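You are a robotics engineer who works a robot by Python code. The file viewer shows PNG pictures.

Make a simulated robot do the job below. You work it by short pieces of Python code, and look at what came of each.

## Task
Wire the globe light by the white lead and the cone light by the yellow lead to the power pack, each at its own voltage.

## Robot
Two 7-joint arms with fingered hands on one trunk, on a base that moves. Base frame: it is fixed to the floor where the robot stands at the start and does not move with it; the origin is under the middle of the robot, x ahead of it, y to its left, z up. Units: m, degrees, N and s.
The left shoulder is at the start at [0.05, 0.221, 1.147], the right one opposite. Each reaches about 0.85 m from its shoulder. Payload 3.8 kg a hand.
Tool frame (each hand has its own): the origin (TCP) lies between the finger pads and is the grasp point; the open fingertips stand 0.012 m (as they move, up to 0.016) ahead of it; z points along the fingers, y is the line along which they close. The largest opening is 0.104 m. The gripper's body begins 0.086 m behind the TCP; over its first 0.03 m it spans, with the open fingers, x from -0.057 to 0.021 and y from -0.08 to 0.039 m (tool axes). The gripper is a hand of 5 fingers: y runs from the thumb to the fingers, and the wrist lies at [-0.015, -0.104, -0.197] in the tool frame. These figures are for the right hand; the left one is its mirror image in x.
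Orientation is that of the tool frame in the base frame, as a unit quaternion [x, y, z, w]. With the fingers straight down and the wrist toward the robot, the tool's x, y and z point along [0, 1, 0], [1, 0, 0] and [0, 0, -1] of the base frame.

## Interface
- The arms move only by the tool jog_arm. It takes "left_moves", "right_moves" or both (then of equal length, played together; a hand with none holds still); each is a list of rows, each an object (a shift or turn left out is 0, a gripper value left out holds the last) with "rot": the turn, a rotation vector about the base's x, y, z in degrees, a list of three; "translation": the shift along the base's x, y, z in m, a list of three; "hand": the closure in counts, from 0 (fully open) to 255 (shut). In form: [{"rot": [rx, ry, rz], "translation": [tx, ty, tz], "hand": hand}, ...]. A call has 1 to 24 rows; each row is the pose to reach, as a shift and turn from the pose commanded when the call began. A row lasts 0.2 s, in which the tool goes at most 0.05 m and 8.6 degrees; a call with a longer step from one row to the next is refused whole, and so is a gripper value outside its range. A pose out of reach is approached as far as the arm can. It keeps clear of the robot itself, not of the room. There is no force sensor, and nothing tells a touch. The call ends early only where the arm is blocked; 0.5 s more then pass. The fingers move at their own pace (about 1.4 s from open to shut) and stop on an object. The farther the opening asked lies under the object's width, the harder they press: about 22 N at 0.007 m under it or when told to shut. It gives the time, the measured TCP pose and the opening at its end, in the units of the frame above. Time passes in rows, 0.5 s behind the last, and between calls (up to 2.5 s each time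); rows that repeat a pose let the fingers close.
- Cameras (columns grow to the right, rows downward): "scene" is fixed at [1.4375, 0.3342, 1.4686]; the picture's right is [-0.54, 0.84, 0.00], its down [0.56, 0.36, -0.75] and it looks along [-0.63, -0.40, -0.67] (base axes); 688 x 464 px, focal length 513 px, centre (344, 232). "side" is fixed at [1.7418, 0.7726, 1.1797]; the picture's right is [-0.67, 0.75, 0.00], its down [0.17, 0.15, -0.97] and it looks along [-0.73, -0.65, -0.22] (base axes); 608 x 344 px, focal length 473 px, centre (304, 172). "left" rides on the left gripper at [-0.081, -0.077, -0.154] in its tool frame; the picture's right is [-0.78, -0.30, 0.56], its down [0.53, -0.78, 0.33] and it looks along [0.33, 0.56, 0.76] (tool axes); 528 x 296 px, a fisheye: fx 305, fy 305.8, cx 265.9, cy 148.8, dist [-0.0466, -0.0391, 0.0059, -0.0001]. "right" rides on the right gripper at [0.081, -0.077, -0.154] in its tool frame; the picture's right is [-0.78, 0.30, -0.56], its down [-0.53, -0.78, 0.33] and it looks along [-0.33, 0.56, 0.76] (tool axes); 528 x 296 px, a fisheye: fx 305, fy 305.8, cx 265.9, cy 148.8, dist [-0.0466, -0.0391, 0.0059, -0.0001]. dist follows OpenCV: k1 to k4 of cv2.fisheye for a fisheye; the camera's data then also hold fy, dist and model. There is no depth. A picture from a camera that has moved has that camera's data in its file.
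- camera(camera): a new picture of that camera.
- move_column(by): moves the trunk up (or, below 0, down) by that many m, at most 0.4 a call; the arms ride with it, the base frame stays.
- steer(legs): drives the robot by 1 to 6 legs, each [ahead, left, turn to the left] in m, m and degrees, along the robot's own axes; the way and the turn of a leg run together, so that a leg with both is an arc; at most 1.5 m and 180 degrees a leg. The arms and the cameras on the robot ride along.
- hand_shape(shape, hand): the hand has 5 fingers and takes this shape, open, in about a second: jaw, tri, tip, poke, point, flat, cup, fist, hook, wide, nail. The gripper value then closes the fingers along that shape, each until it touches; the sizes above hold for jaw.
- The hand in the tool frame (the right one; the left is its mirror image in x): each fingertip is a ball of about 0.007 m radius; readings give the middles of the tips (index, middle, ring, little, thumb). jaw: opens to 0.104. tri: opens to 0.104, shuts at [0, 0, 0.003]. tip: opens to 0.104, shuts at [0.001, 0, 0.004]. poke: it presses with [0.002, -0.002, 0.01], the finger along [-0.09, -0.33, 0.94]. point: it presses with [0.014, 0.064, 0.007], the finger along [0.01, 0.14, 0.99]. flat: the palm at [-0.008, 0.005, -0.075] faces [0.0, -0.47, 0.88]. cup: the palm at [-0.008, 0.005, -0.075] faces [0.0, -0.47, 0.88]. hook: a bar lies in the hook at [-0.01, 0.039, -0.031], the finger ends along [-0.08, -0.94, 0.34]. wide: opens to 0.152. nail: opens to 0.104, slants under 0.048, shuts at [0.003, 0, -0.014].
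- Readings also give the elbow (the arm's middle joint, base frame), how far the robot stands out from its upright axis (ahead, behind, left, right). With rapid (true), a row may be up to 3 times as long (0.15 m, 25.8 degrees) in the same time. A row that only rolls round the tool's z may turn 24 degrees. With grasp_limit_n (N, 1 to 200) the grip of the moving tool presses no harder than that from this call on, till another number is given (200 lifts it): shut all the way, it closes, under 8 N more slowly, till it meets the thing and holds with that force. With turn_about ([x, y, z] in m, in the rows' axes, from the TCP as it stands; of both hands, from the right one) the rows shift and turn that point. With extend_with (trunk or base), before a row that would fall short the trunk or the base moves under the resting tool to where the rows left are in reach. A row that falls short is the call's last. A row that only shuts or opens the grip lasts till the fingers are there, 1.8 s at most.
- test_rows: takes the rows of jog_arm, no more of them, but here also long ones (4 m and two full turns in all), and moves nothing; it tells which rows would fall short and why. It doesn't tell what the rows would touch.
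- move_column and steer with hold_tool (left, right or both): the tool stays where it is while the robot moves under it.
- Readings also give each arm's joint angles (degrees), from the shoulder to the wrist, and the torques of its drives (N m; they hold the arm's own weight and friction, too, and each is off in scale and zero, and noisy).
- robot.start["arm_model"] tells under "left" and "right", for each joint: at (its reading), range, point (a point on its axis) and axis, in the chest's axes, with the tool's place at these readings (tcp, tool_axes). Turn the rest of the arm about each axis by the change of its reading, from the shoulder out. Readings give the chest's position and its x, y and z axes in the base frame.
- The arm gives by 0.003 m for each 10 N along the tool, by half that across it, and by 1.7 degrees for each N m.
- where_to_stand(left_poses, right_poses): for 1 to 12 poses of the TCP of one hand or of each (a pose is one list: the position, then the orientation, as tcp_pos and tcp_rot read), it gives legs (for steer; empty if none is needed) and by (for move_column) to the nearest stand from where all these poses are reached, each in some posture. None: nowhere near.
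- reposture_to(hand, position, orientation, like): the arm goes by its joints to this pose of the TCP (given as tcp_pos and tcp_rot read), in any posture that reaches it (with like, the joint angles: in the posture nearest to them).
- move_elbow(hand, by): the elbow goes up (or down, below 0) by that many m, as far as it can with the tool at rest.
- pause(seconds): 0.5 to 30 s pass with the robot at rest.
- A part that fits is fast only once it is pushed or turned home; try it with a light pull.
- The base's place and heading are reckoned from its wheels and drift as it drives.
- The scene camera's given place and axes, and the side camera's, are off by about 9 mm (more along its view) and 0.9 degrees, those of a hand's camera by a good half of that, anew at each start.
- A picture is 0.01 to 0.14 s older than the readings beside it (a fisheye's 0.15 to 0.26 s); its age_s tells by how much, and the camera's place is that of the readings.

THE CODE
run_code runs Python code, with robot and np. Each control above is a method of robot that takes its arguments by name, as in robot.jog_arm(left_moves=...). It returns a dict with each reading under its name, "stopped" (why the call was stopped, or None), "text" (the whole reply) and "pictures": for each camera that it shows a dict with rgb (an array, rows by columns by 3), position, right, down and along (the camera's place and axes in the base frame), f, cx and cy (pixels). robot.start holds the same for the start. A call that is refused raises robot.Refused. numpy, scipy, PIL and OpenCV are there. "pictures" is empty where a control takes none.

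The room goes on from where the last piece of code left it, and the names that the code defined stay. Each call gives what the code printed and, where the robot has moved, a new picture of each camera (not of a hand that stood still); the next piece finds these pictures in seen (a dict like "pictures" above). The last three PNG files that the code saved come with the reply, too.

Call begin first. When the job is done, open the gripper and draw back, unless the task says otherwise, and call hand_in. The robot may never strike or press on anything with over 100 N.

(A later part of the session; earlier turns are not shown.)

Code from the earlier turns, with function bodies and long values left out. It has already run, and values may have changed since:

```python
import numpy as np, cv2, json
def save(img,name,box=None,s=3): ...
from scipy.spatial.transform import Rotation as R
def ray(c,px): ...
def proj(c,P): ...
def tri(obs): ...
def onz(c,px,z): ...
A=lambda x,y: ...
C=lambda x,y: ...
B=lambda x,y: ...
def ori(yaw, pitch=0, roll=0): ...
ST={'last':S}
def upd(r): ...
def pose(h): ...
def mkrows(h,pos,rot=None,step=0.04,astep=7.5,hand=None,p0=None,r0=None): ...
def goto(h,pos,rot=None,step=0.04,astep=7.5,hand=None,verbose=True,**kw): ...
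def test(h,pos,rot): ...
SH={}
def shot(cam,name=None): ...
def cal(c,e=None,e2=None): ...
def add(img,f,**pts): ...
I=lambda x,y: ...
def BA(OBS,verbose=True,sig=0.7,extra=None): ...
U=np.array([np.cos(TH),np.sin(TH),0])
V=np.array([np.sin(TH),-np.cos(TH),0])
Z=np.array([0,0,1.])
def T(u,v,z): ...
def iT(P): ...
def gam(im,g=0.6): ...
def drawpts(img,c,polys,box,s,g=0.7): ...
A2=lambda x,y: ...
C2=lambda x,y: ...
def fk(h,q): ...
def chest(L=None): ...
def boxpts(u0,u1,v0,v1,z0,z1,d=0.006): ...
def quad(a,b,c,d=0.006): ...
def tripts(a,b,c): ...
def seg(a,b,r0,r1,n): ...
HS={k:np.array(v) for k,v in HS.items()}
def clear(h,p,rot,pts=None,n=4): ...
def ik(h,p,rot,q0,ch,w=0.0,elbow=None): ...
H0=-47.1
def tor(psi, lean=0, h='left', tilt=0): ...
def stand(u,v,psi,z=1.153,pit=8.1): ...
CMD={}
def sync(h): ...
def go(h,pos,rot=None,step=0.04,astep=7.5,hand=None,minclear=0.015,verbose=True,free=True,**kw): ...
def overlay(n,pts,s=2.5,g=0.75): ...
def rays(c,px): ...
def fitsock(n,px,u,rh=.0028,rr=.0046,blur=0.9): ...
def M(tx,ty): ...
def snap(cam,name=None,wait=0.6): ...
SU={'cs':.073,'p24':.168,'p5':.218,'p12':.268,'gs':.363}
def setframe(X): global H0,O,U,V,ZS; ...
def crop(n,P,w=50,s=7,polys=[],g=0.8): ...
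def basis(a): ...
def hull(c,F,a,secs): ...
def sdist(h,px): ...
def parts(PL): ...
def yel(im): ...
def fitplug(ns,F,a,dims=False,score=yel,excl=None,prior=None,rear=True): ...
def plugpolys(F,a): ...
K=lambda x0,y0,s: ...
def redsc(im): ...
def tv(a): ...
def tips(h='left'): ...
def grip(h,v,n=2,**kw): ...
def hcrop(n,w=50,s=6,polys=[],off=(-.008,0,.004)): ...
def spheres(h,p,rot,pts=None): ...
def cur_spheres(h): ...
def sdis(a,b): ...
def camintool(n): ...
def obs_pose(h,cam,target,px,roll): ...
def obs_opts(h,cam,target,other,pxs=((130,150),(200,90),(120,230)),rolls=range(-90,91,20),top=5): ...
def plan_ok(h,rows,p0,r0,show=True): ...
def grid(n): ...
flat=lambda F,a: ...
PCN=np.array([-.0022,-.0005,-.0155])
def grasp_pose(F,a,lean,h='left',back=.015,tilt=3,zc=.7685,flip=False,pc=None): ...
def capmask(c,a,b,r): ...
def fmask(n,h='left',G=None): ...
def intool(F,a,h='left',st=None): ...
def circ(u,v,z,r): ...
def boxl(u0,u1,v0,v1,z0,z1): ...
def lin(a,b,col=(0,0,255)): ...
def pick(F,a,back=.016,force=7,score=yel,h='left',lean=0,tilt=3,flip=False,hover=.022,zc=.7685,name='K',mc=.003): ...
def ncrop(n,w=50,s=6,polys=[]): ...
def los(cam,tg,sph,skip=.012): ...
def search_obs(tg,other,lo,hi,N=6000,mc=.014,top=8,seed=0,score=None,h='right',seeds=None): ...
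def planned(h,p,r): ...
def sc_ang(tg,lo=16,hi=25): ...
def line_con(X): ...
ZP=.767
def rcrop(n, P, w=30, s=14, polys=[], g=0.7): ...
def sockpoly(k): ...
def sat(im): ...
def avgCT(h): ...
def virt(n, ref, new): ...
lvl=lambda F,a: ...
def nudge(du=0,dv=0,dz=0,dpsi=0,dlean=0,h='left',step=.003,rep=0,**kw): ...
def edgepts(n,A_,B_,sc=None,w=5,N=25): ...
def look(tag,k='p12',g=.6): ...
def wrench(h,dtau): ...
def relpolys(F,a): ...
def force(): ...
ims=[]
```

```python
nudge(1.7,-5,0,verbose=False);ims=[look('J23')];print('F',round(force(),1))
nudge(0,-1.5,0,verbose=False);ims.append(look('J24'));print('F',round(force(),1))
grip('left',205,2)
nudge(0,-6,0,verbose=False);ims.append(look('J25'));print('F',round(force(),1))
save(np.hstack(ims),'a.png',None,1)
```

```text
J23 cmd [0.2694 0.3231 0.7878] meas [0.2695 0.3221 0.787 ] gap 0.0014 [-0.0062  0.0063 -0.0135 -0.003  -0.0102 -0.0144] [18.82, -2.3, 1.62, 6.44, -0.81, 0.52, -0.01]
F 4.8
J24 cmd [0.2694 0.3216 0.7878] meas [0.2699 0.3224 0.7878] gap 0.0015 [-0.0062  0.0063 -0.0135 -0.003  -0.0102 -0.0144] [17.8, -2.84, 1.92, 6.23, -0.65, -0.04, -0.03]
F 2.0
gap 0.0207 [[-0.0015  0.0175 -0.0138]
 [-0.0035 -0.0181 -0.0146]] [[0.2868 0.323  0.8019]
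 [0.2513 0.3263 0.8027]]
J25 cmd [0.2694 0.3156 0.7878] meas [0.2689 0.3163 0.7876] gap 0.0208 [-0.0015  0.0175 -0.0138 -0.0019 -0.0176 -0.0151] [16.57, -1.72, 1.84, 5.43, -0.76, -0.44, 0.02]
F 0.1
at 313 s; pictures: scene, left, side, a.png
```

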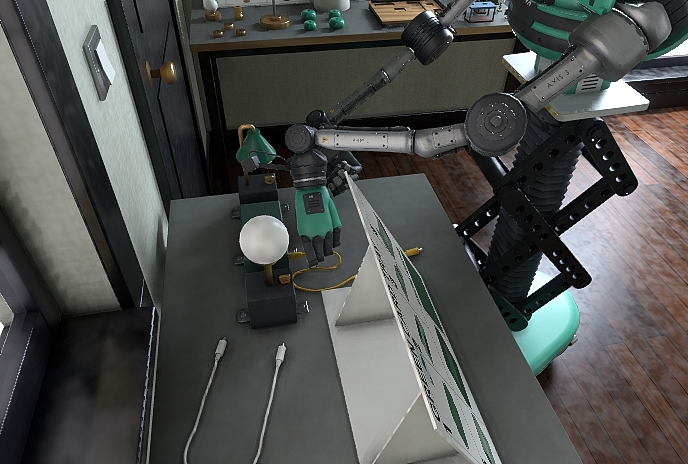

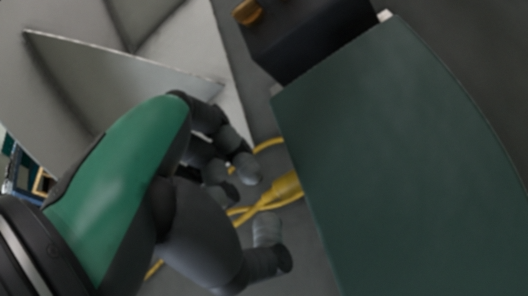

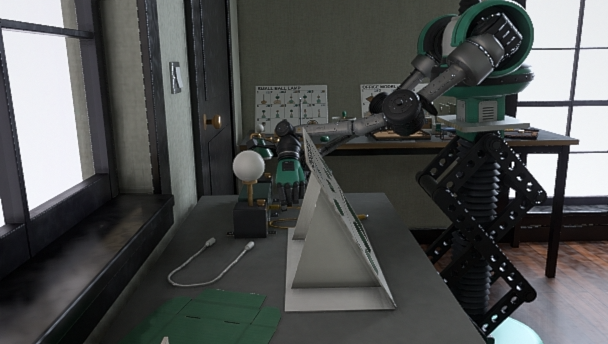

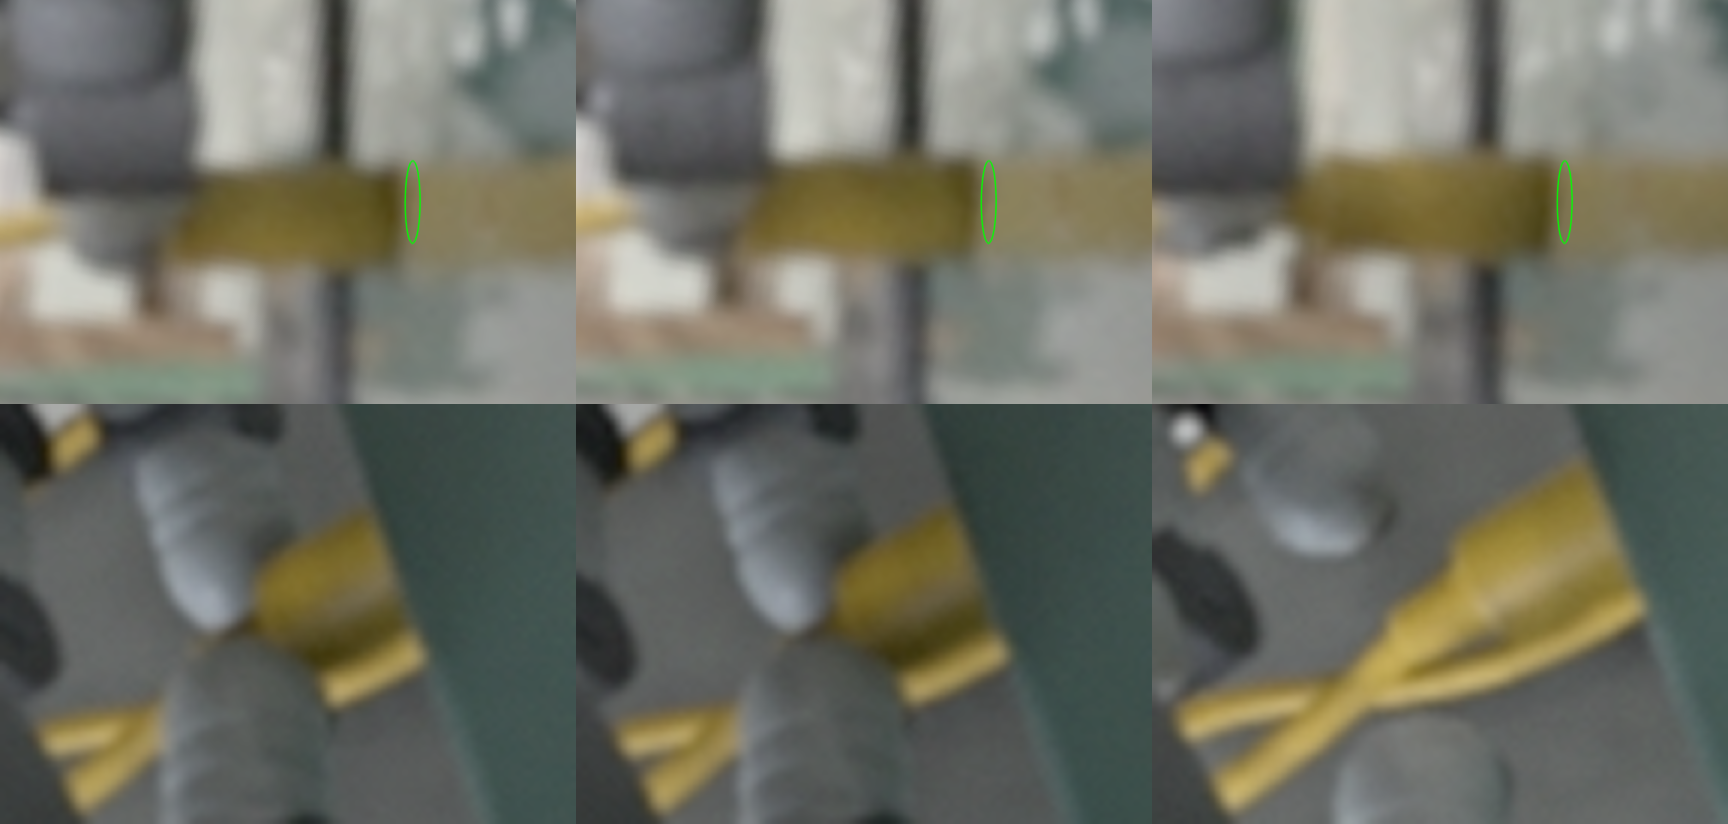

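```python
nudge(.6,21,0,verbose=False);grip('left',255,2,grasp_limit_n=5);ims=[look('J26')];print('F',round(force(),1))
nudge(0,-2,0,verbose=False);ims.append(look('J27'));print('F',round(force(),1))
nudge(0,1.5,0,verbose=False);grip('left',200,2)
nudge(0,-22,0,verbose=False);ims.append(look('J28'));print('F',round(force(),1))
save(np.hstack(ims),'a.png',None,1)
```

```text
gap 0.0067 [[-0.0041  0.009  -0.014 ]
 [-0.0033 -0.014  -0.0146]] [[0.2794 0.3402 0.8022]
 [0.2564 0.3402 0.8028]]
J26 cmd [0.27   0.3366 0.7878] meas [0.2703 0.3364 0.7881] gap 0.0068 [-0.0041  0.009  -0.014  -0.0033 -0.014  -0.0146] [16.67, -1.03, 1.17, 5.06, -0.71, -0.2, -0.04]
F 1.2
J27 cmd [0.27   0.3346 0.7878] meas [0.2707 0.3359 0.788 ] gap 0.0068 [-0.0041  0.009  -0.014  -0.0033 -0.014  -0.0146] [15.72, -1.01, 1.04, 4.39, -0.57, -0.83, -0.13]
F -1.9
gap 0.022 [[-0.0032  0.0186 -0.0129]
 [-0.0029 -0.0187 -0.0156]] [[0.2888 0.3393 0.8011]
 [0.2515 0.3403 0.8038]]
J28 cmd [0.27   0.3141 0.7878] meas [0.269  0.3149 0.7873] gap 0.022 [-0.0032  0.0186 -0.0129 -0.0029 -0.0187 -0.0156] [16.03, -1.38, 1.87, 5.24, -0.67, -0.51, 0.04]
F -0.3
at 323 s; pictures: scene, side, a.png
```

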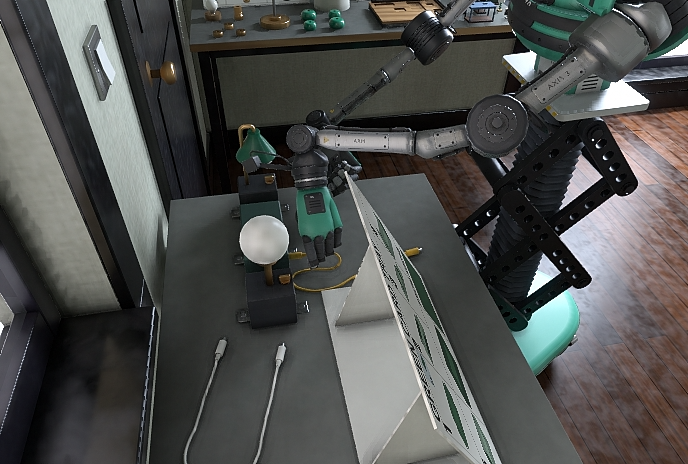

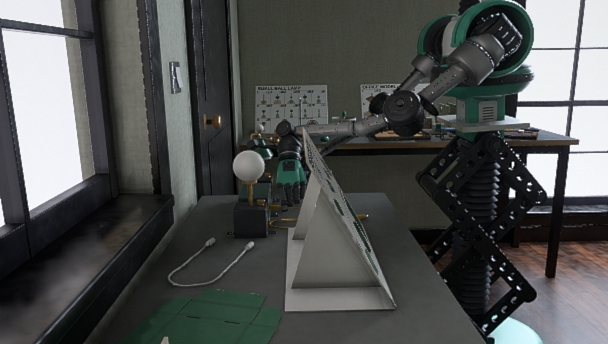

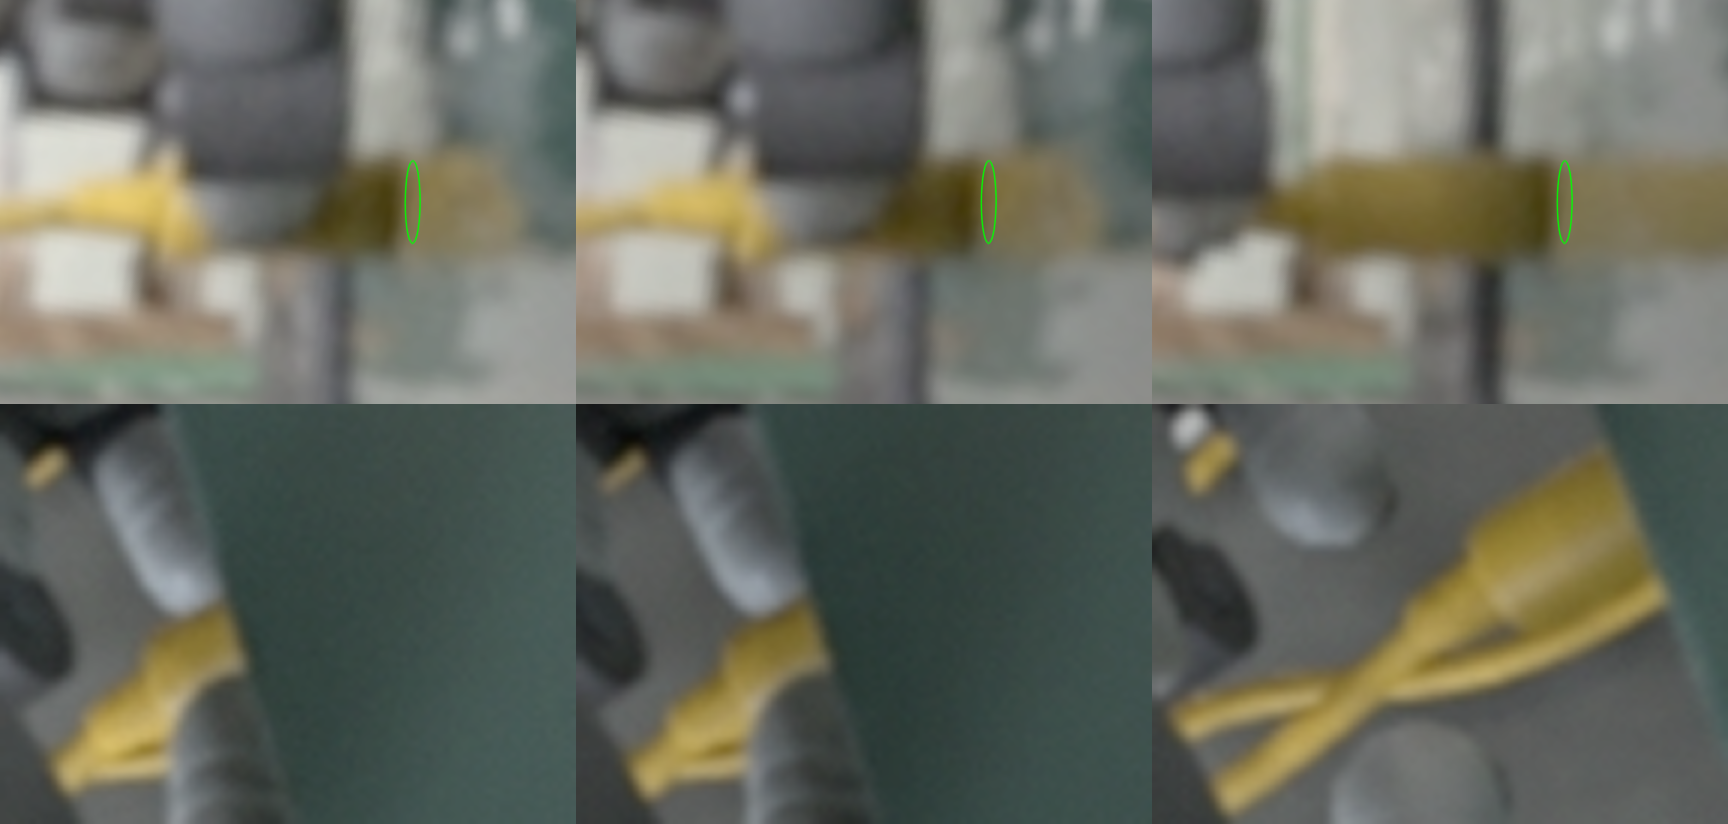

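```python
p,r=CMD['right'];go('right',p-.10*U-.03*V+.015*Z,r,step=.02);go('right',p-.26*U-.04*V+.05*Z,r)
nudge(0,0,35,step=.01)
go('left',T(.24,.24,.86),tor(85,5))
go('left',T(.22,.17,.86),tor(80,0,tilt=5));snap('left','Y0')
save(overlay('Y0',[]),'a.png',None,1);save(shot('scene')['rgb'],'b.png',(220,160,460,320),4)
```

```text
right uvz [0.0363 0.226  0.8716] err [-0.6 -0.5  0. ] deg 0.22 gap 0.0002 J [ 33.  23. -45.  61. -52.  71. -64.]
right uvz [-0.1235  0.2182  0.9072] err [-0.5  1.8  0.6] deg 0.18 gap 0.0002 J [ 31.  39. -38.  62. -45.  86. -64.]
left uvz [0.2696 0.314  0.8227] err [-0.4 -0.  -0.1] deg 0.27 gap 0.022 J [  51.   12.  -43.   56.    4. -106.  114.]
left uvz [0.2375 0.2417 0.861 ] err [-2.5  1.7  1. ] deg 0.16 gap 0.022 J [  50.   30.  -61.   91.   22. -115.  130.]
left uvz [0.2187 0.172  0.8605] err [-1.3  2.   0.5] deg 0.26 gap 0.022 J [  70.   35.  -94.  103.   46. -115.  150.]
at 331 s; pictures: scene, right, left, side, a.png, b.png
```

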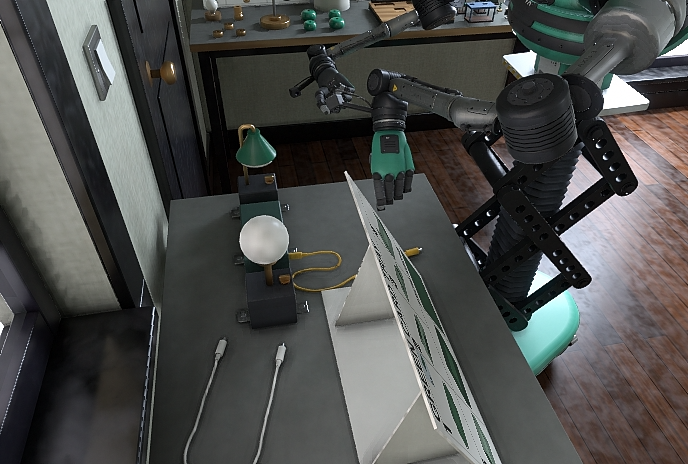

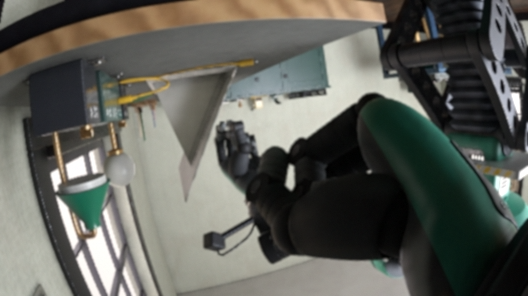

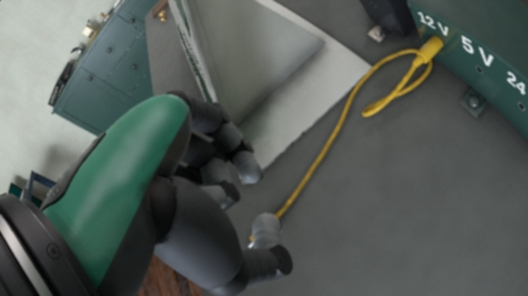

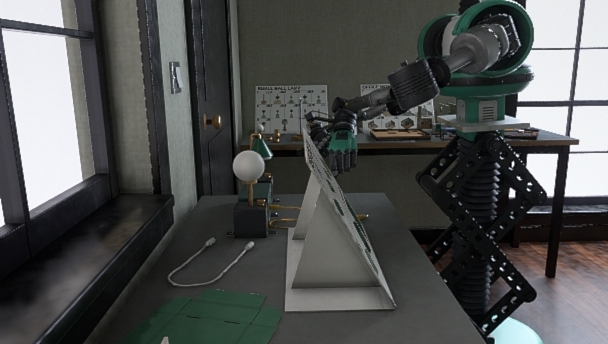

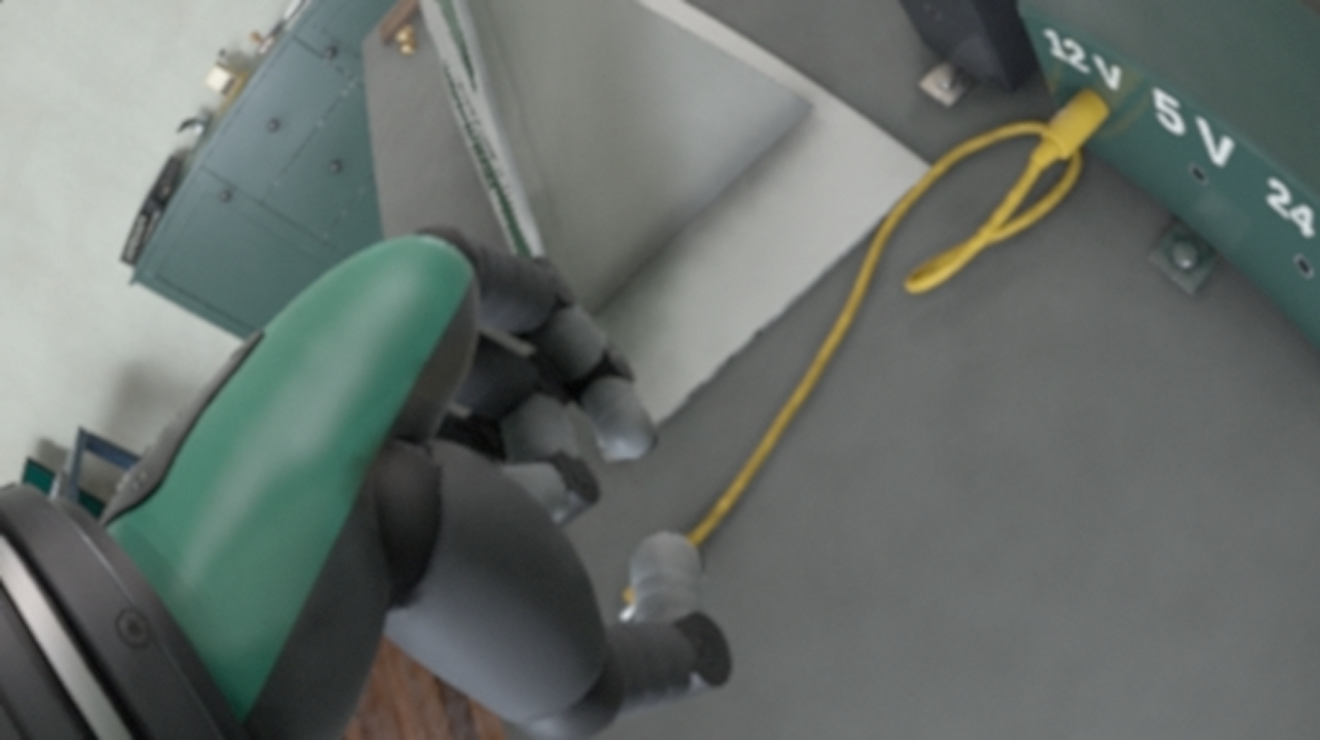

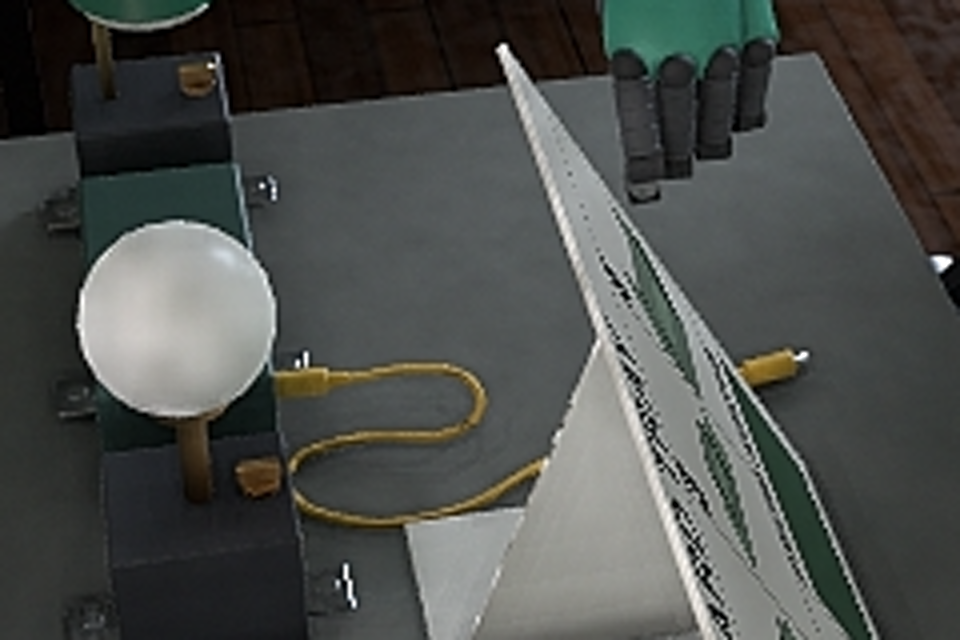

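```python
HS['idx']=np.array(seg((-.011,.022,-.062),(-.006,.034,-.032),.010,.008,4)+seg((-.006,.034,-.032),(-.004,.026,-.016),.008,.008,3)[1:])
HS['thumb']=np.array(seg((-.002,-.04,-.09),(-.002,-.04,-.055),.021,.015,3)+seg((-.002,-.04,-.045),(-.003,-.033,-.022),.011,.009,3))
def ins_pose(k,tilt,gap=0,back=.0165,lean=0):
    r=tor(91,lean,'left',tilt);G=T(SU[k],.357-gap-back,ZS);return G-r.apply([-.003,-.002,-.0135]),r
for k,tl in(('cs',(15,25,30,35,40)),('p24',(-15,-22,-28)),('gs',(0,10,20,30))):
    for t in tl:
        p,r=ins_pose(k,t,.004);print(k,t,'wrist',iT(p+r.apply([.015,-.104,-.197])),clear('left',p,r,None,5))
sc=cal(SH['sc0']);k4=K(220,160,4)
fr=onz(sc,k4(796,362),ZP+.001);re=onz(sc,k4(745,375),ZP+.001);a=(fr-re)/np.linalg.norm(fr-re);F=fr;print(iT(F),tv(a))
gp,gr=grasp_pose(F,a,0);q,e,pts=ik('left',gp,gr,np.array([50,58,-84,97,108,-47,-80.]),chest());print(q,e,clear('left',gp,gr,pts,6))
```

```text
cs 15 wrist [-0.0733  0.3211  0.952 ] [(0.005, 'palm', 'csw'), (0.007, 'idx', 'cbase'), (0.008, 'idx', 'csw'), (0.011, 'palm', 'cbase'), (0.011, 'thumb', 'cbase')]
cs 25 wrist [-0.0973  0.3215  0.9244] [(0.005, 'palm', 'csw'), (0.008, 'idx', 'cbase'), (0.008, 'idx', 'csw'), (0.011, 'palm', 'cbase'), (0.011, 'thumb', 'cbase')]
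cs 30 wrist [-0.1074  0.3216  0.9091] [(0.004, 'palm', 'csw'), (0.008, 'idx', 'cbase'), (0.008, 'idx', 'csw'), (0.01, 'palm', 'cbase'), (0.011, 'thumb', 'cbase')]
cs 35 wrist [-0.1161  0.3218  0.893 ] [(0.004, 'palm', 'csw'), (0.007, 'idx', 'csw'), (0.008, 'idx', 'cbase'), (0.009, 'palm', 'cbase'), (0.011, 'thumb', 'cbase')]
cs 40 wrist [-0.1234  0.3219  0.8762] [(0.005, 'palm', 'csw'), (0.007, 'idx', 'csw'), (0.008, 'idx', 'cbase'), (0.008, 'palm', 'cbase'), (0.011, 'thumb', 'cbase')]
p24 -15 wrist [0.1167 0.3194 1.0048] [(0.004, 'idx', 'pack'), (0.004, 'palm', 'pack'), (0.01, 'thumb', 'pack'), (0.023, 'wrist', 'cone'), (0.024, 'curl', 'pack')]
p24 -22 wrist [0.1419 0.319  1.0095] [(0.002, 'palm', 'pack'), (0.003, 'idx', 'pack'), (0.011, 'thumb', 'pack'), (0.023, 'idx', 'table'), (0.024, 'curl', 'pack')]
p24 -28 wrist [0.1638 0.3186 1.0111] [(0.001, 'palm', 'pack'), (0.004, 'idx', 'pack'), (0.011, 'thumb', 'pack'), (0.021, 'idx', 'table'), (0.022, 'curl', 'table')]
gs 0 wrist [0.2607 0.3203 0.9847] [(0.003, 'curl', 'board'), (0.006, 'idx', 'gbase'), (0.006, 'palm', 'gsw'), (0.008, 'palm', 'gbase'), (0.008, 'thumb', 'gbase')]
gs 10 wrist [0.2304 0.3208 0.9642] [(0.005, 'palm', 'gsw'), (0.006, 'idx', 'gbase'), (0.007, 'curl', 'board'), (0.008, 'idx', 'gsw'), (0.011, 'palm', 'gbase')]
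gs 20 wrist [0.2041 0.3213 0.9387] [(0.005, 'palm', 'gsw'), (0.005, 'thumb', 'pack'), (0.008, 'idx', 'gbase'), (0.008, 'idx', 'gsw'), (0.011, 'palm', 'gbase')]
gs 30 wrist [0.1826 0.3216 0.9091] [(0.002, 'thumb', 'pack'), (0.004, 'palm', 'gsw'), (0.008, 'idx', 'gbase'), (0.008, 'idx', 'gsw'), (0.01, 'palm', 'gbase')]
[0.2608 0.1018 0.768 ] [-0.1419 -0.9899  0.    ]
[ 46.2311  66.5695 -81.1913  95.1417 114.7344 -38.3704 -80.4445] 4.570256682878849e-05 [(0.001, 'idx', 'table'), (0.002, 'thumb', 'table'), (0.005, 'curl', 'table'), (0.01, 'flange', 'board'), (0.011, 'palm', 'board'), (0.023, 'thumb', 'board')]
at 331 s; pictures: none, as the robot has not moved
```

```python
c=cal(SH['P2']);x,y,hd=ST['last']['robot x, y, heading'];print('centre',iT([x,y,0]))
for px in((445,140),(443,200),(447,250),(470,280),(470,75)):print(px,iT(onz(c,px,.22)))
c=cal(SH['r0'])
for px in((70,160),(90,158),(77,215),(92,215)):print('leg',px,iT(onz(c,px,0.)),iT(onz(c,px,.4)))
def stand2(u,v,psi,dz):
    # dz: trunk height relative to the start
    Rz=R.from_euler('z',H0+psi,degrees=True);return T(u,v,1.153+dz)+Rz.apply([.011-.28*dz,0,0]),(Rz*R.from_euler('y',8.1-56*dz,degrees=True)).as_matrix()
for st in((-.14,-.26,0,0),(-.18,-.26,0,.01),(-.10,-.27,-12,0.01),(-.14,-.27,-10,.02)):
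    ch=stand2(*st);print(st)
    p,r=ins_pose('cs',20,.002);q,e,pts=ik('left',p,r,np.array([50,5,-44,40,3,-99,114.]),ch);print('  cs',np.round(q),round(e,1),[c for c in clear('left',p,r,pts,30) if c[2]=='cone' or c[1] in('fore','elbow')][:3])
    q,e,pts=ik('left',gp,gr,np.array([50,58,-84,97,108,-47,-80.]),ch);print('  pick',np.round(q),round(e,1),[c for c in clear('left',gp,gr,pts,30) if c[1] in('fore','elbow')][:2])
```

```text
centre [ 0.039  -0.2591  0.    ]
(445, 140) [-0.0568 -0.0385  0.22  ]
(443, 200) [ 0.0932 -0.0277  0.22  ]
(447, 250) [ 0.2128 -0.0447  0.22  ]
(470, 280) [ 0.2887 -0.1162  0.22  ]
(470, 75) [-0.2372 -0.1427  0.22  ]
leg (70, 160) [0.2197 0.0496 0.    ] [0.0963 0.0454 0.4   ]
leg (90, 158) [0.2146 0.1311 0.    ] [0.093  0.0968 0.4   ]
leg (77, 215) [0.0228 0.0361 0.    ] [-0.028   0.0368  0.4   ]
leg (92, 215) [0.0125 0.0935 0.    ] [-0.0345  0.0731  0.4   ]
(-0.14, -0.26, 0, 0)
  cs [  59.   -1.  -43.   44.  -21. -113.  110.] 0.0 [(0.016, 'palm', 'cone'), (0.03, 'flange', 'cone'), (0.035, 'thumb', 'cone')]
  pick [  54.   85.  -76.   89.  133.  -59. -102.] 0.0 [(0.053, 'fore', 'board'), (0.148, 'fore', 'table')]
(-0.18, -0.26, 0, 0.01)
  cs [  60.    7.  -52.   47.   -8. -111.  113.] 0.0 [(0.016, 'palm', 'cone'), (0.03, 'flange', 'cone'), (0.035, 'thumb', 'cone')]
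  pick [  52.   82.  -75.   79.  136.  -64. -109.] 0.0 [(0.053, 'fore', 'board'), (0.148, 'fore', 'table')]
(-0.1, -0.27, -12, 0.01)
  cs [  47.   -2.  -14.   54.  -47. -113.  102.] 0.0 [(0.016, 'palm', 'cone'), (0.03, 'flange', 'cone'), (0.035, 'thumb', 'cone')]
  pick [  56.   98.  -91.   98.  146.  -48. -110.] 0.0 [(0.053, 'fore', 'board'), (0.148, 'fore', 'table')]
(-0.14, -0.27, -10, 0.02)
  cs [  49.    6.  -27.   53.  -31. -113.  106.] 0.0 [(0.016, 'palm', 'cone'), (0.03, 'flange', 'cone'), (0.035, 'thumb', 'cone')]
  pick [  53.   94.  -88.   88.  148.  -53. -114.] 0.0 [(0.053, 'fore', 'board'), (0.148, 'fore', 'table')]
at 331 s; pictures: none, as the robot has not moved
```

```python
p,r=CMD['right'];go('right',p-.15*U,r)
go('left',T(.20,.13,.86),tor(0,0,tilt=3))
go('left',T(.23,.09,.81),tor(-65,0,tilt=3));snap('left','Y1')
F,a,_=fitplug(['Y1'],F,a,prior=flat,excl={'Y1':fmask('Y1')});print(iT(F),tv(a))
save(crop('Y1',F-.008*a,60,6,plugpolys(F,a)),'a.png',None,1)
```

```text
right uvz [-0.2731  0.2174  0.9082] err [0.  0.4 1.4] deg 0.11 gap 0.0002 J [ 49.  36. -40.  19. -50. 114. -79.]
left uvz [0.2001 0.1296 0.859 ] err [ 0.1 -0.4 -1. ] deg 0.43 gap 0.022 J [  82.   63. -117.  133.   16.  -67.   96.]
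left uvz [0.2295 0.0903 0.8101] err [-0.5  0.3  0.1] deg 0.4 gap 0.022 J [  98.   72. -139.  118.   93.  -13.  -34.]
[0.2597 0.0924 0.767 ] [-0.4484 -0.8938 -0.0001]
Y1 box 230 176 s 6
at 338 s; pictures: scene, right, left, side, a.png
```

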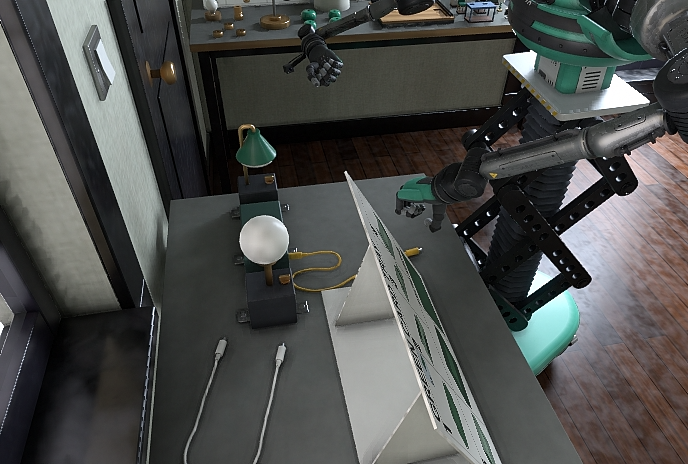

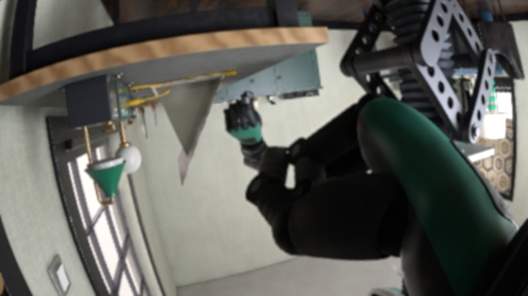

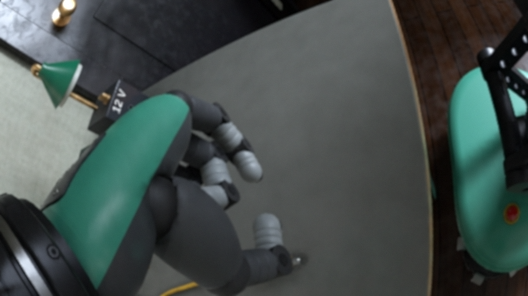

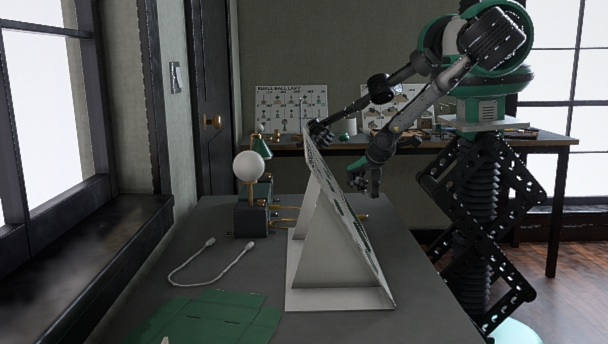

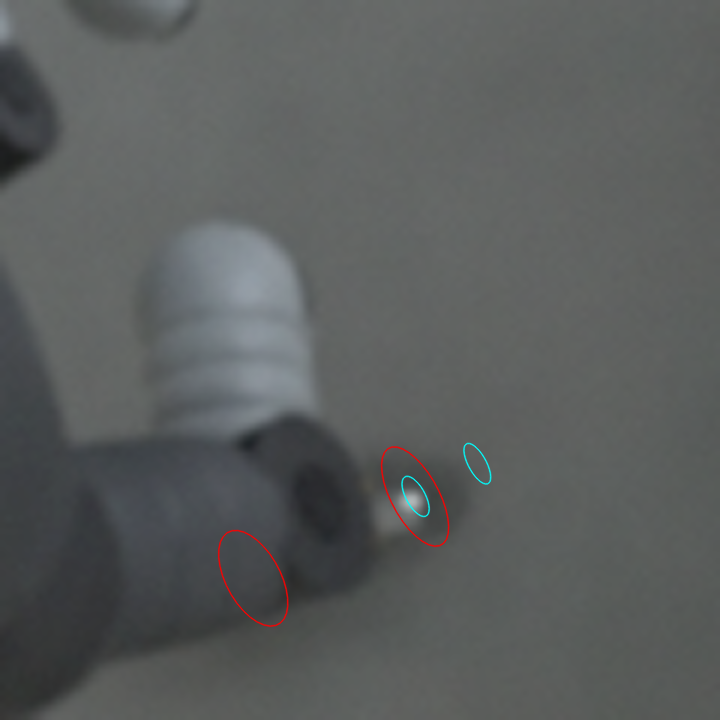

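```python
r=upd(robot.move_elbow(hand='left',by=-.15));print(r['left_joint angles'],iT(r['left_elbow']))
go('left',T(.262,.105,.80),tor(-68,0,tilt=3),minclear=.012);snap('left','Y1')
F=T(.264,.101,ZP);a=-.25*U-.97*V
F,a,_=fitplug(['Y1'],F,a,prior=flat,excl={'Y1':fmask('Y1')});print(iT(F),tv(a))
save(crop('Y1',F-.008*a,60,6,plugpolys(F,a)),'a.png',None,1)
gp,gr=grasp_pose(F,a,0,back=.018,zc=.7675);q,e,pts=ik('left',gp,gr,np.array(ST['last']['left_joint angles']),chest());print(q,e,clear('left',gp,gr,pts,7))
```

```text
[-7.3, 59.5, -18.5, 118.3, 73.9, -47.7, -41.3] [ 0.5083 -0.221   1.0743]
left uvz [0.2608 0.1028 0.7995] err [-1.2 -2.2 -0.5] deg 0.11 gap 0.022 J [ -5.  60. -18. 111.  84. -50. -54.]
[0.2619 0.1012 0.767 ] [-0.173  -0.9849 -0.0001]
Y1 box 232 159 s 6
[  5.9061  50.3518 -24.735   95.0897  86.6255 -60.0324 -73.7051] 0.00014870072444001092 [(0.0, 'idx', 'table'), (0.002, 'thumb', 'table'), (0.004, 'curl', 'table'), (0.008, 'palm', 'board'), (0.009, 'flange', 'board'), (0.021, 'thumb', 'board'), (0.033, 'wrist', 'board')]
at 342 s; pictures: scene, left, side, a.png
```

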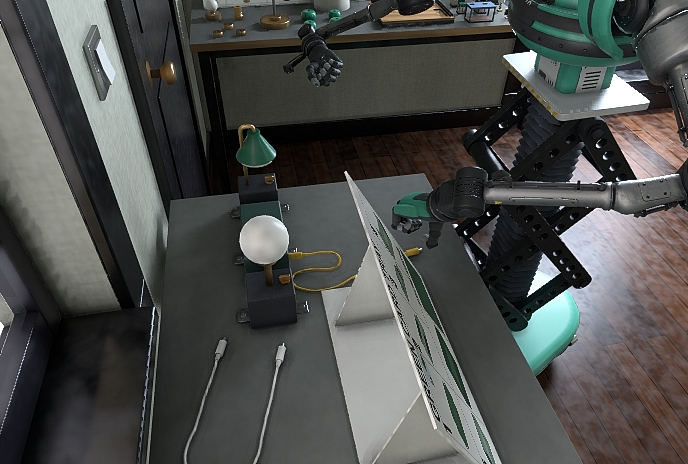

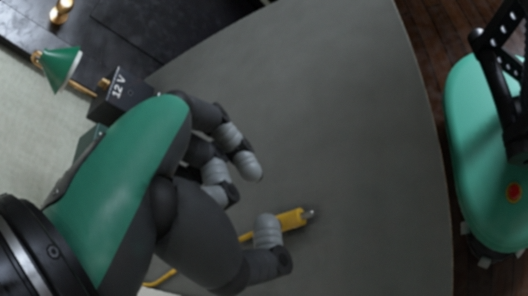

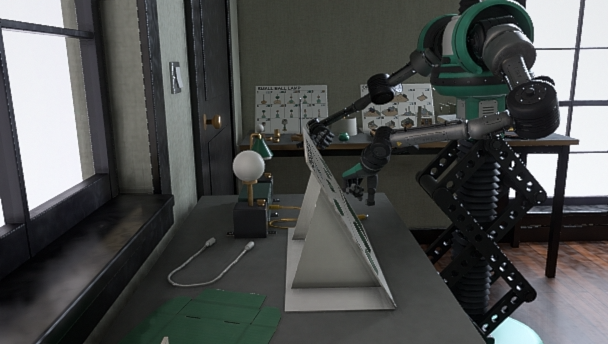

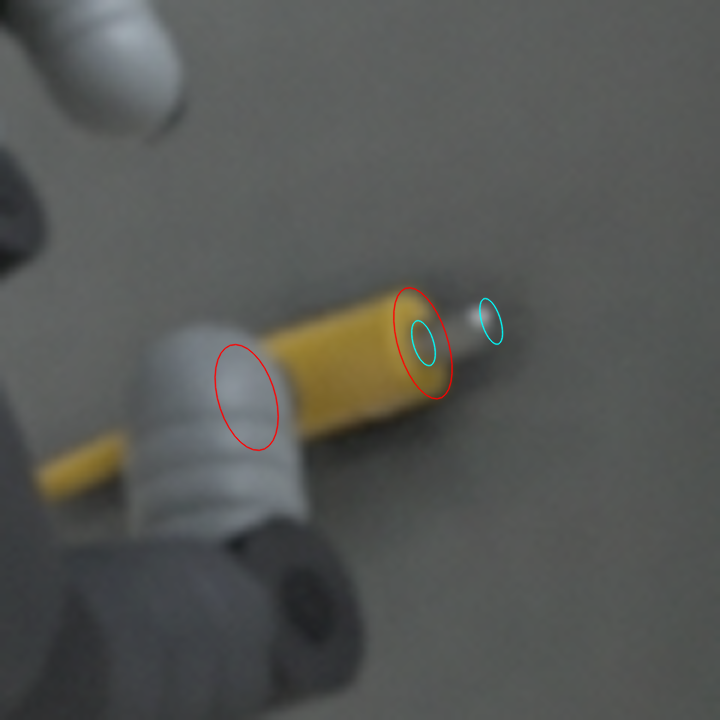

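```python
def pick(F,a,back=.017,force=7,score=yel,h='left',yaw=0,tilt=3,flip=False,hover=.022,zc=.7675,name='K',mc=.008,refit=True,lean=0):
    def gpz(F,a):
        gp,gr=grasp_pose(F,a,lean,h,back,tilt,zc,flip,PCN);pc=PCN*[1 if h=='left' else -1,1,1];G=gp+gr.apply(pc);gr=R.from_euler('z',yaw,degrees=True)*gr;return G-gr.apply(pc),gr
    gp,gr=gpz(F,a)
    go(h,gp+[0,0,hover+.02],gr,hand=196,minclear=mc,verbose=False)
    go(h,gp+[0,0,hover],gr,minclear=mc);snap(h,name+'0')
    if refit:F,a,_=fitplug([name+'0'],F,a,prior=flat,score=score,excl={name+'0':fmask(name+'0',h)})
    print('plug',iT(F),tv(a))
    im=crop(name+'0',F-.008*a,50,6,plugpolys(F,a));gp,gr=gpz(F,a)
    go(h,gp+[0,0,.012],gr,step=.01,minclear=None,verbose=False)
    go(h,gp+[0,0,.003],gr,step=.004,minclear=None,verbose=False)
    go(h,gp+[0,0,-.001],gr,step=.002,minclear=None,free=False);print(tips(h)[1].ravel())
    r=upd(robot.jog_arm(**{h+'_moves':[{'hand':255}]*2},grasp_limit_n=5));snap(h,name+'1')
    go(h,gp+[0,0,.010],gr,step=.004,minclear=None,verbose=False)
    r=upd(robot.jog_arm(**{h+'_moves':[{'hand':255}]*2},grasp_limit_n=force));snap(h,name+'2');print('gap',ST['last'][h+'_finger_gap'],tips(h)[0].ravel())
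    save(np.hstack([im,ncrop(name+'1'),ncrop(name+'2')]),'b.png',None,1)
    return F,a,gp,gr
F,a,gp,gr=pick(F,a,back=.014,yaw=12,refit=False)
```

```text
left uvz [0.2634 0.1171 0.7746] err [-0.5 -0.4  0.6] deg 0.13 gap 0.0231 J [ -1.  55. -21. 104.  82. -51. -58.]
plug [0.2619 0.1012 0.767 ] [-0.173  -0.9849 -0.0001]
K0 box 237 154 s 6
left uvz [0.2653 0.1179 0.7533] err [1.4 0.3 2.3] deg 0.32 gap 0.023 J [  0.  53. -23. 101.  82. -51. -61.]
[0.2475 0.1215 0.7671 0.2826 0.1085 0.7687]
gap 0.0063 [-0.0022  0.0087 -0.0123 -0.0038 -0.013  -0.0165]
K1 box 219 145 s 6
K2 box 221 146 s 6
at 350 s; pictures: scene, left, side, b.png
```

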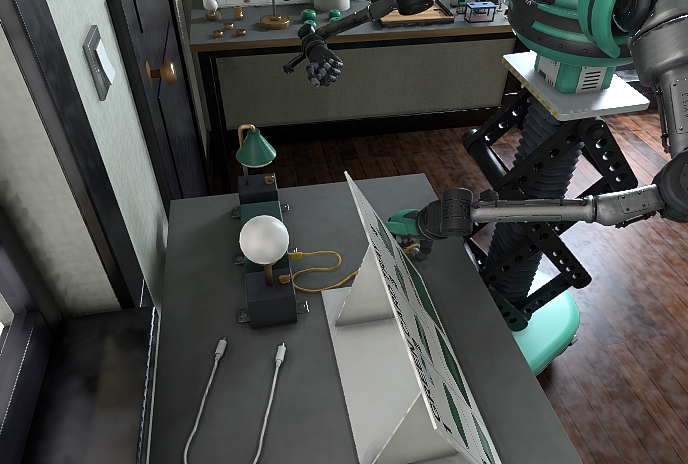

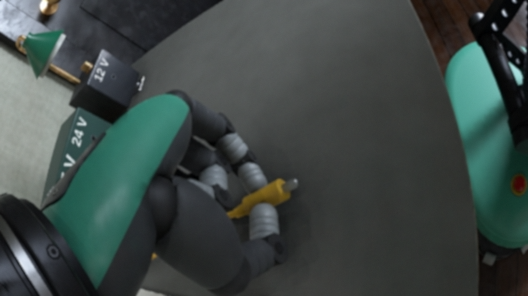

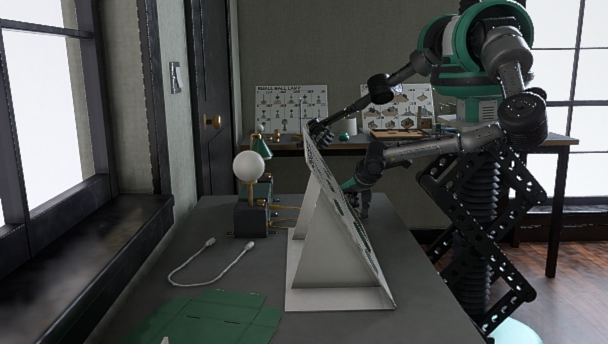

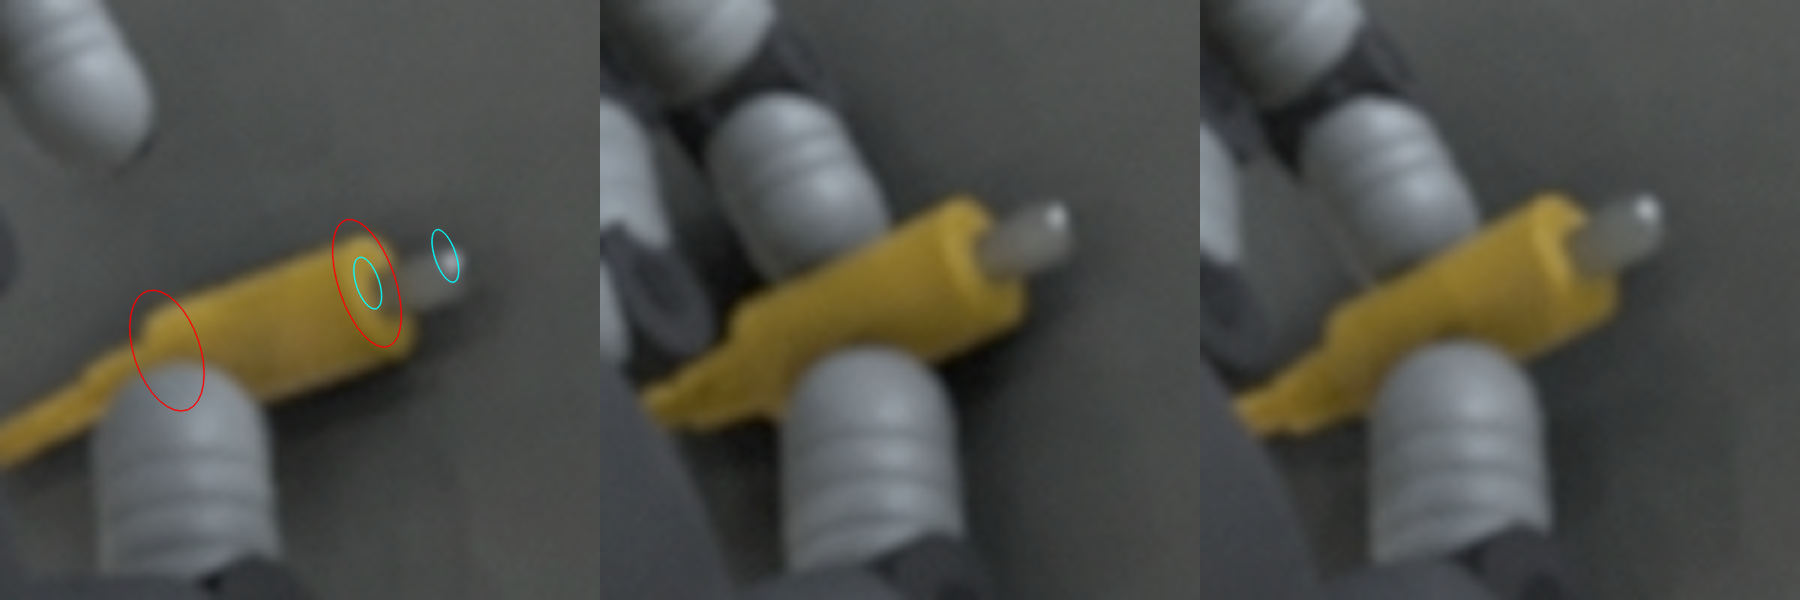

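```python
go('left',T(.22,.09,.772),tor(-60,0,tilt=3),step=.012,astep=4,minclear=.008)
go('left',T(.04,.05,.772),tor(-35,0,tilt=3),step=.012,astep=4,minclear=.008);snap('left','C1');print(tips()[0].ravel())
save(ncrop('C1'),'b.png',None,1);save(shot('scene')['rgb'],'a.png',(220,160,460,320),4)
```

```text
left uvz [0.2205 0.0909 0.7717] err [ 0.5  0.9 -0.3] deg 0.27 gap 0.0063 J [ -7.  54. -22. 114.  66. -44. -38.]
left uvz [0.0392 0.05   0.7724] err [-0.8  0.   0.4] deg 0.48 gap 0.0058 J [-14.  17. -35. 121.  -1. -58.   6.]
[-0.0032  0.0083 -0.0137 -0.0033 -0.013  -0.0149]
C1 box 218 144 s 6
at 356 s; pictures: scene, left, side, b.png, a.png
```

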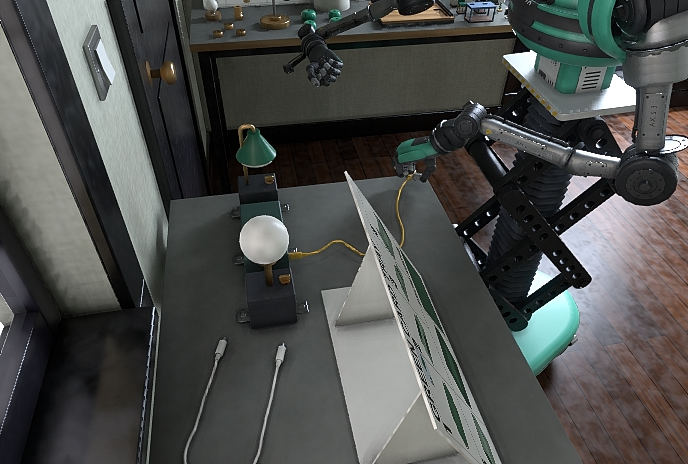

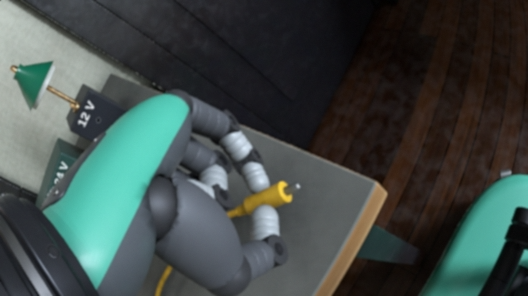

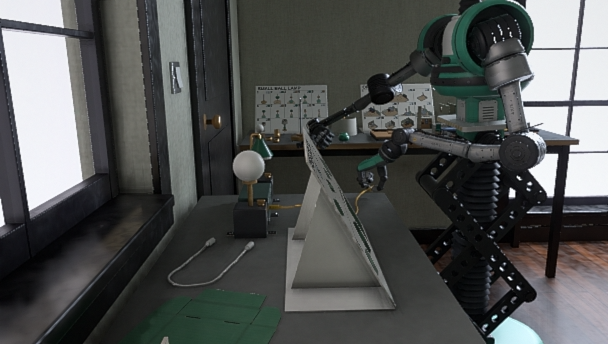

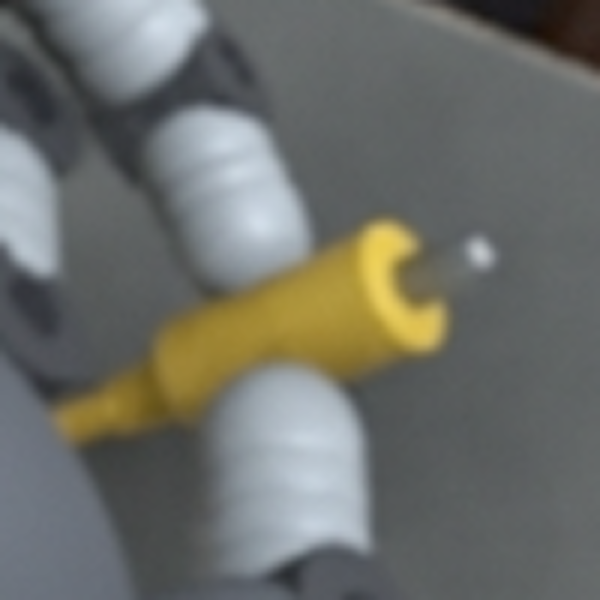

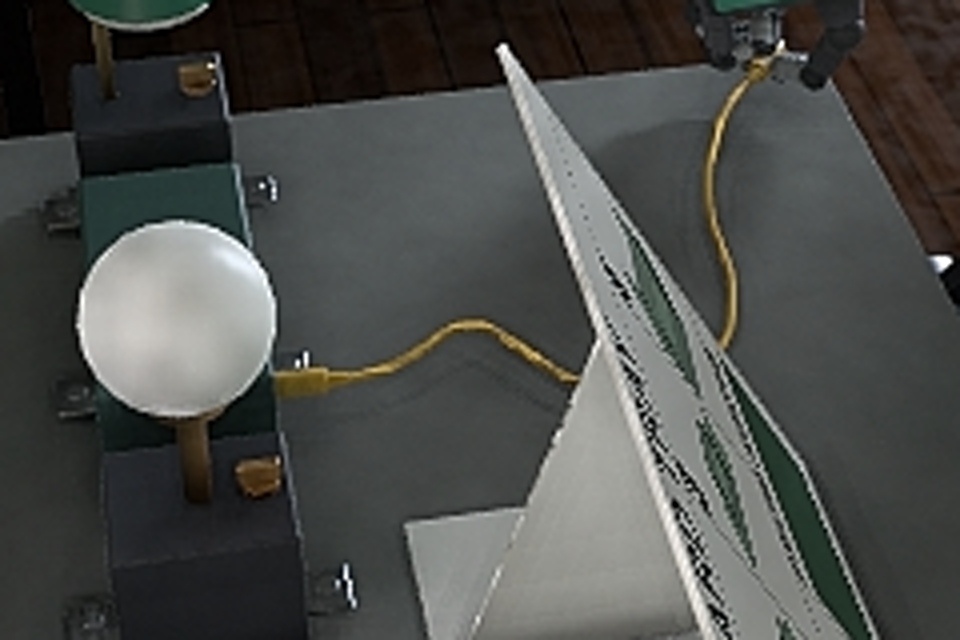

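```python
go('left',T(.04,.12,.770),tor(20,0,tilt=3),step=.012,astep=4,minclear=.008)
go('left',T(.06,.22,.768),tor(72,0,tilt=3),step=.012,astep=4,minclear=.006);snap('left','C1');print(tips()[0].ravel())
p,r=CMD['left'];go('left',p-.013*Z,r,step=.004,minclear=None,free=False)
grip('left',196,2)
go('left',p+.03*Z,r,step=.01,minclear=None);snap('left','Y2')
save(shot('scene')['rgb'],'a.png',(220,160,460,320),4)
```

```text
left uvz [0.0414 0.1208 0.7719] err [1.4 0.8 1.9] deg 0.18 gap 0.0064 J [ -1.   2. -44. 104. -38. -81.  64.]
left uvz [0.0601 0.2196 0.7672] err [ 0.1 -0.4 -0.8] deg 0.38 gap 0.0065 J [  33.  -11.  -44.   60.  -25. -105.  111.]
[-0.0037  0.0094 -0.0124 -0.0033 -0.013  -0.0149]
left uvz [0.0606 0.2184 0.7556] err [ 0.6 -1.4  0.8] deg 0.31 gap 0.0065 J [  36.   -9.  -49.   57.  -17. -105.  116.]
gap 0.0239 [[-0.0033  0.0195 -0.0139]
 [-0.0018 -0.0199 -0.0148]] [[0.0771 0.2273 0.7708]
 [0.0401 0.2138 0.7695]]
left uvz [0.0596 0.2201 0.796 ] err [-0.4  0.2 -1.8] deg 0.31 gap 0.0236 J [  41.   -4.  -57.   65.   -6. -112.  118.]
at 368 s; pictures: scene, left, side, a.png
```

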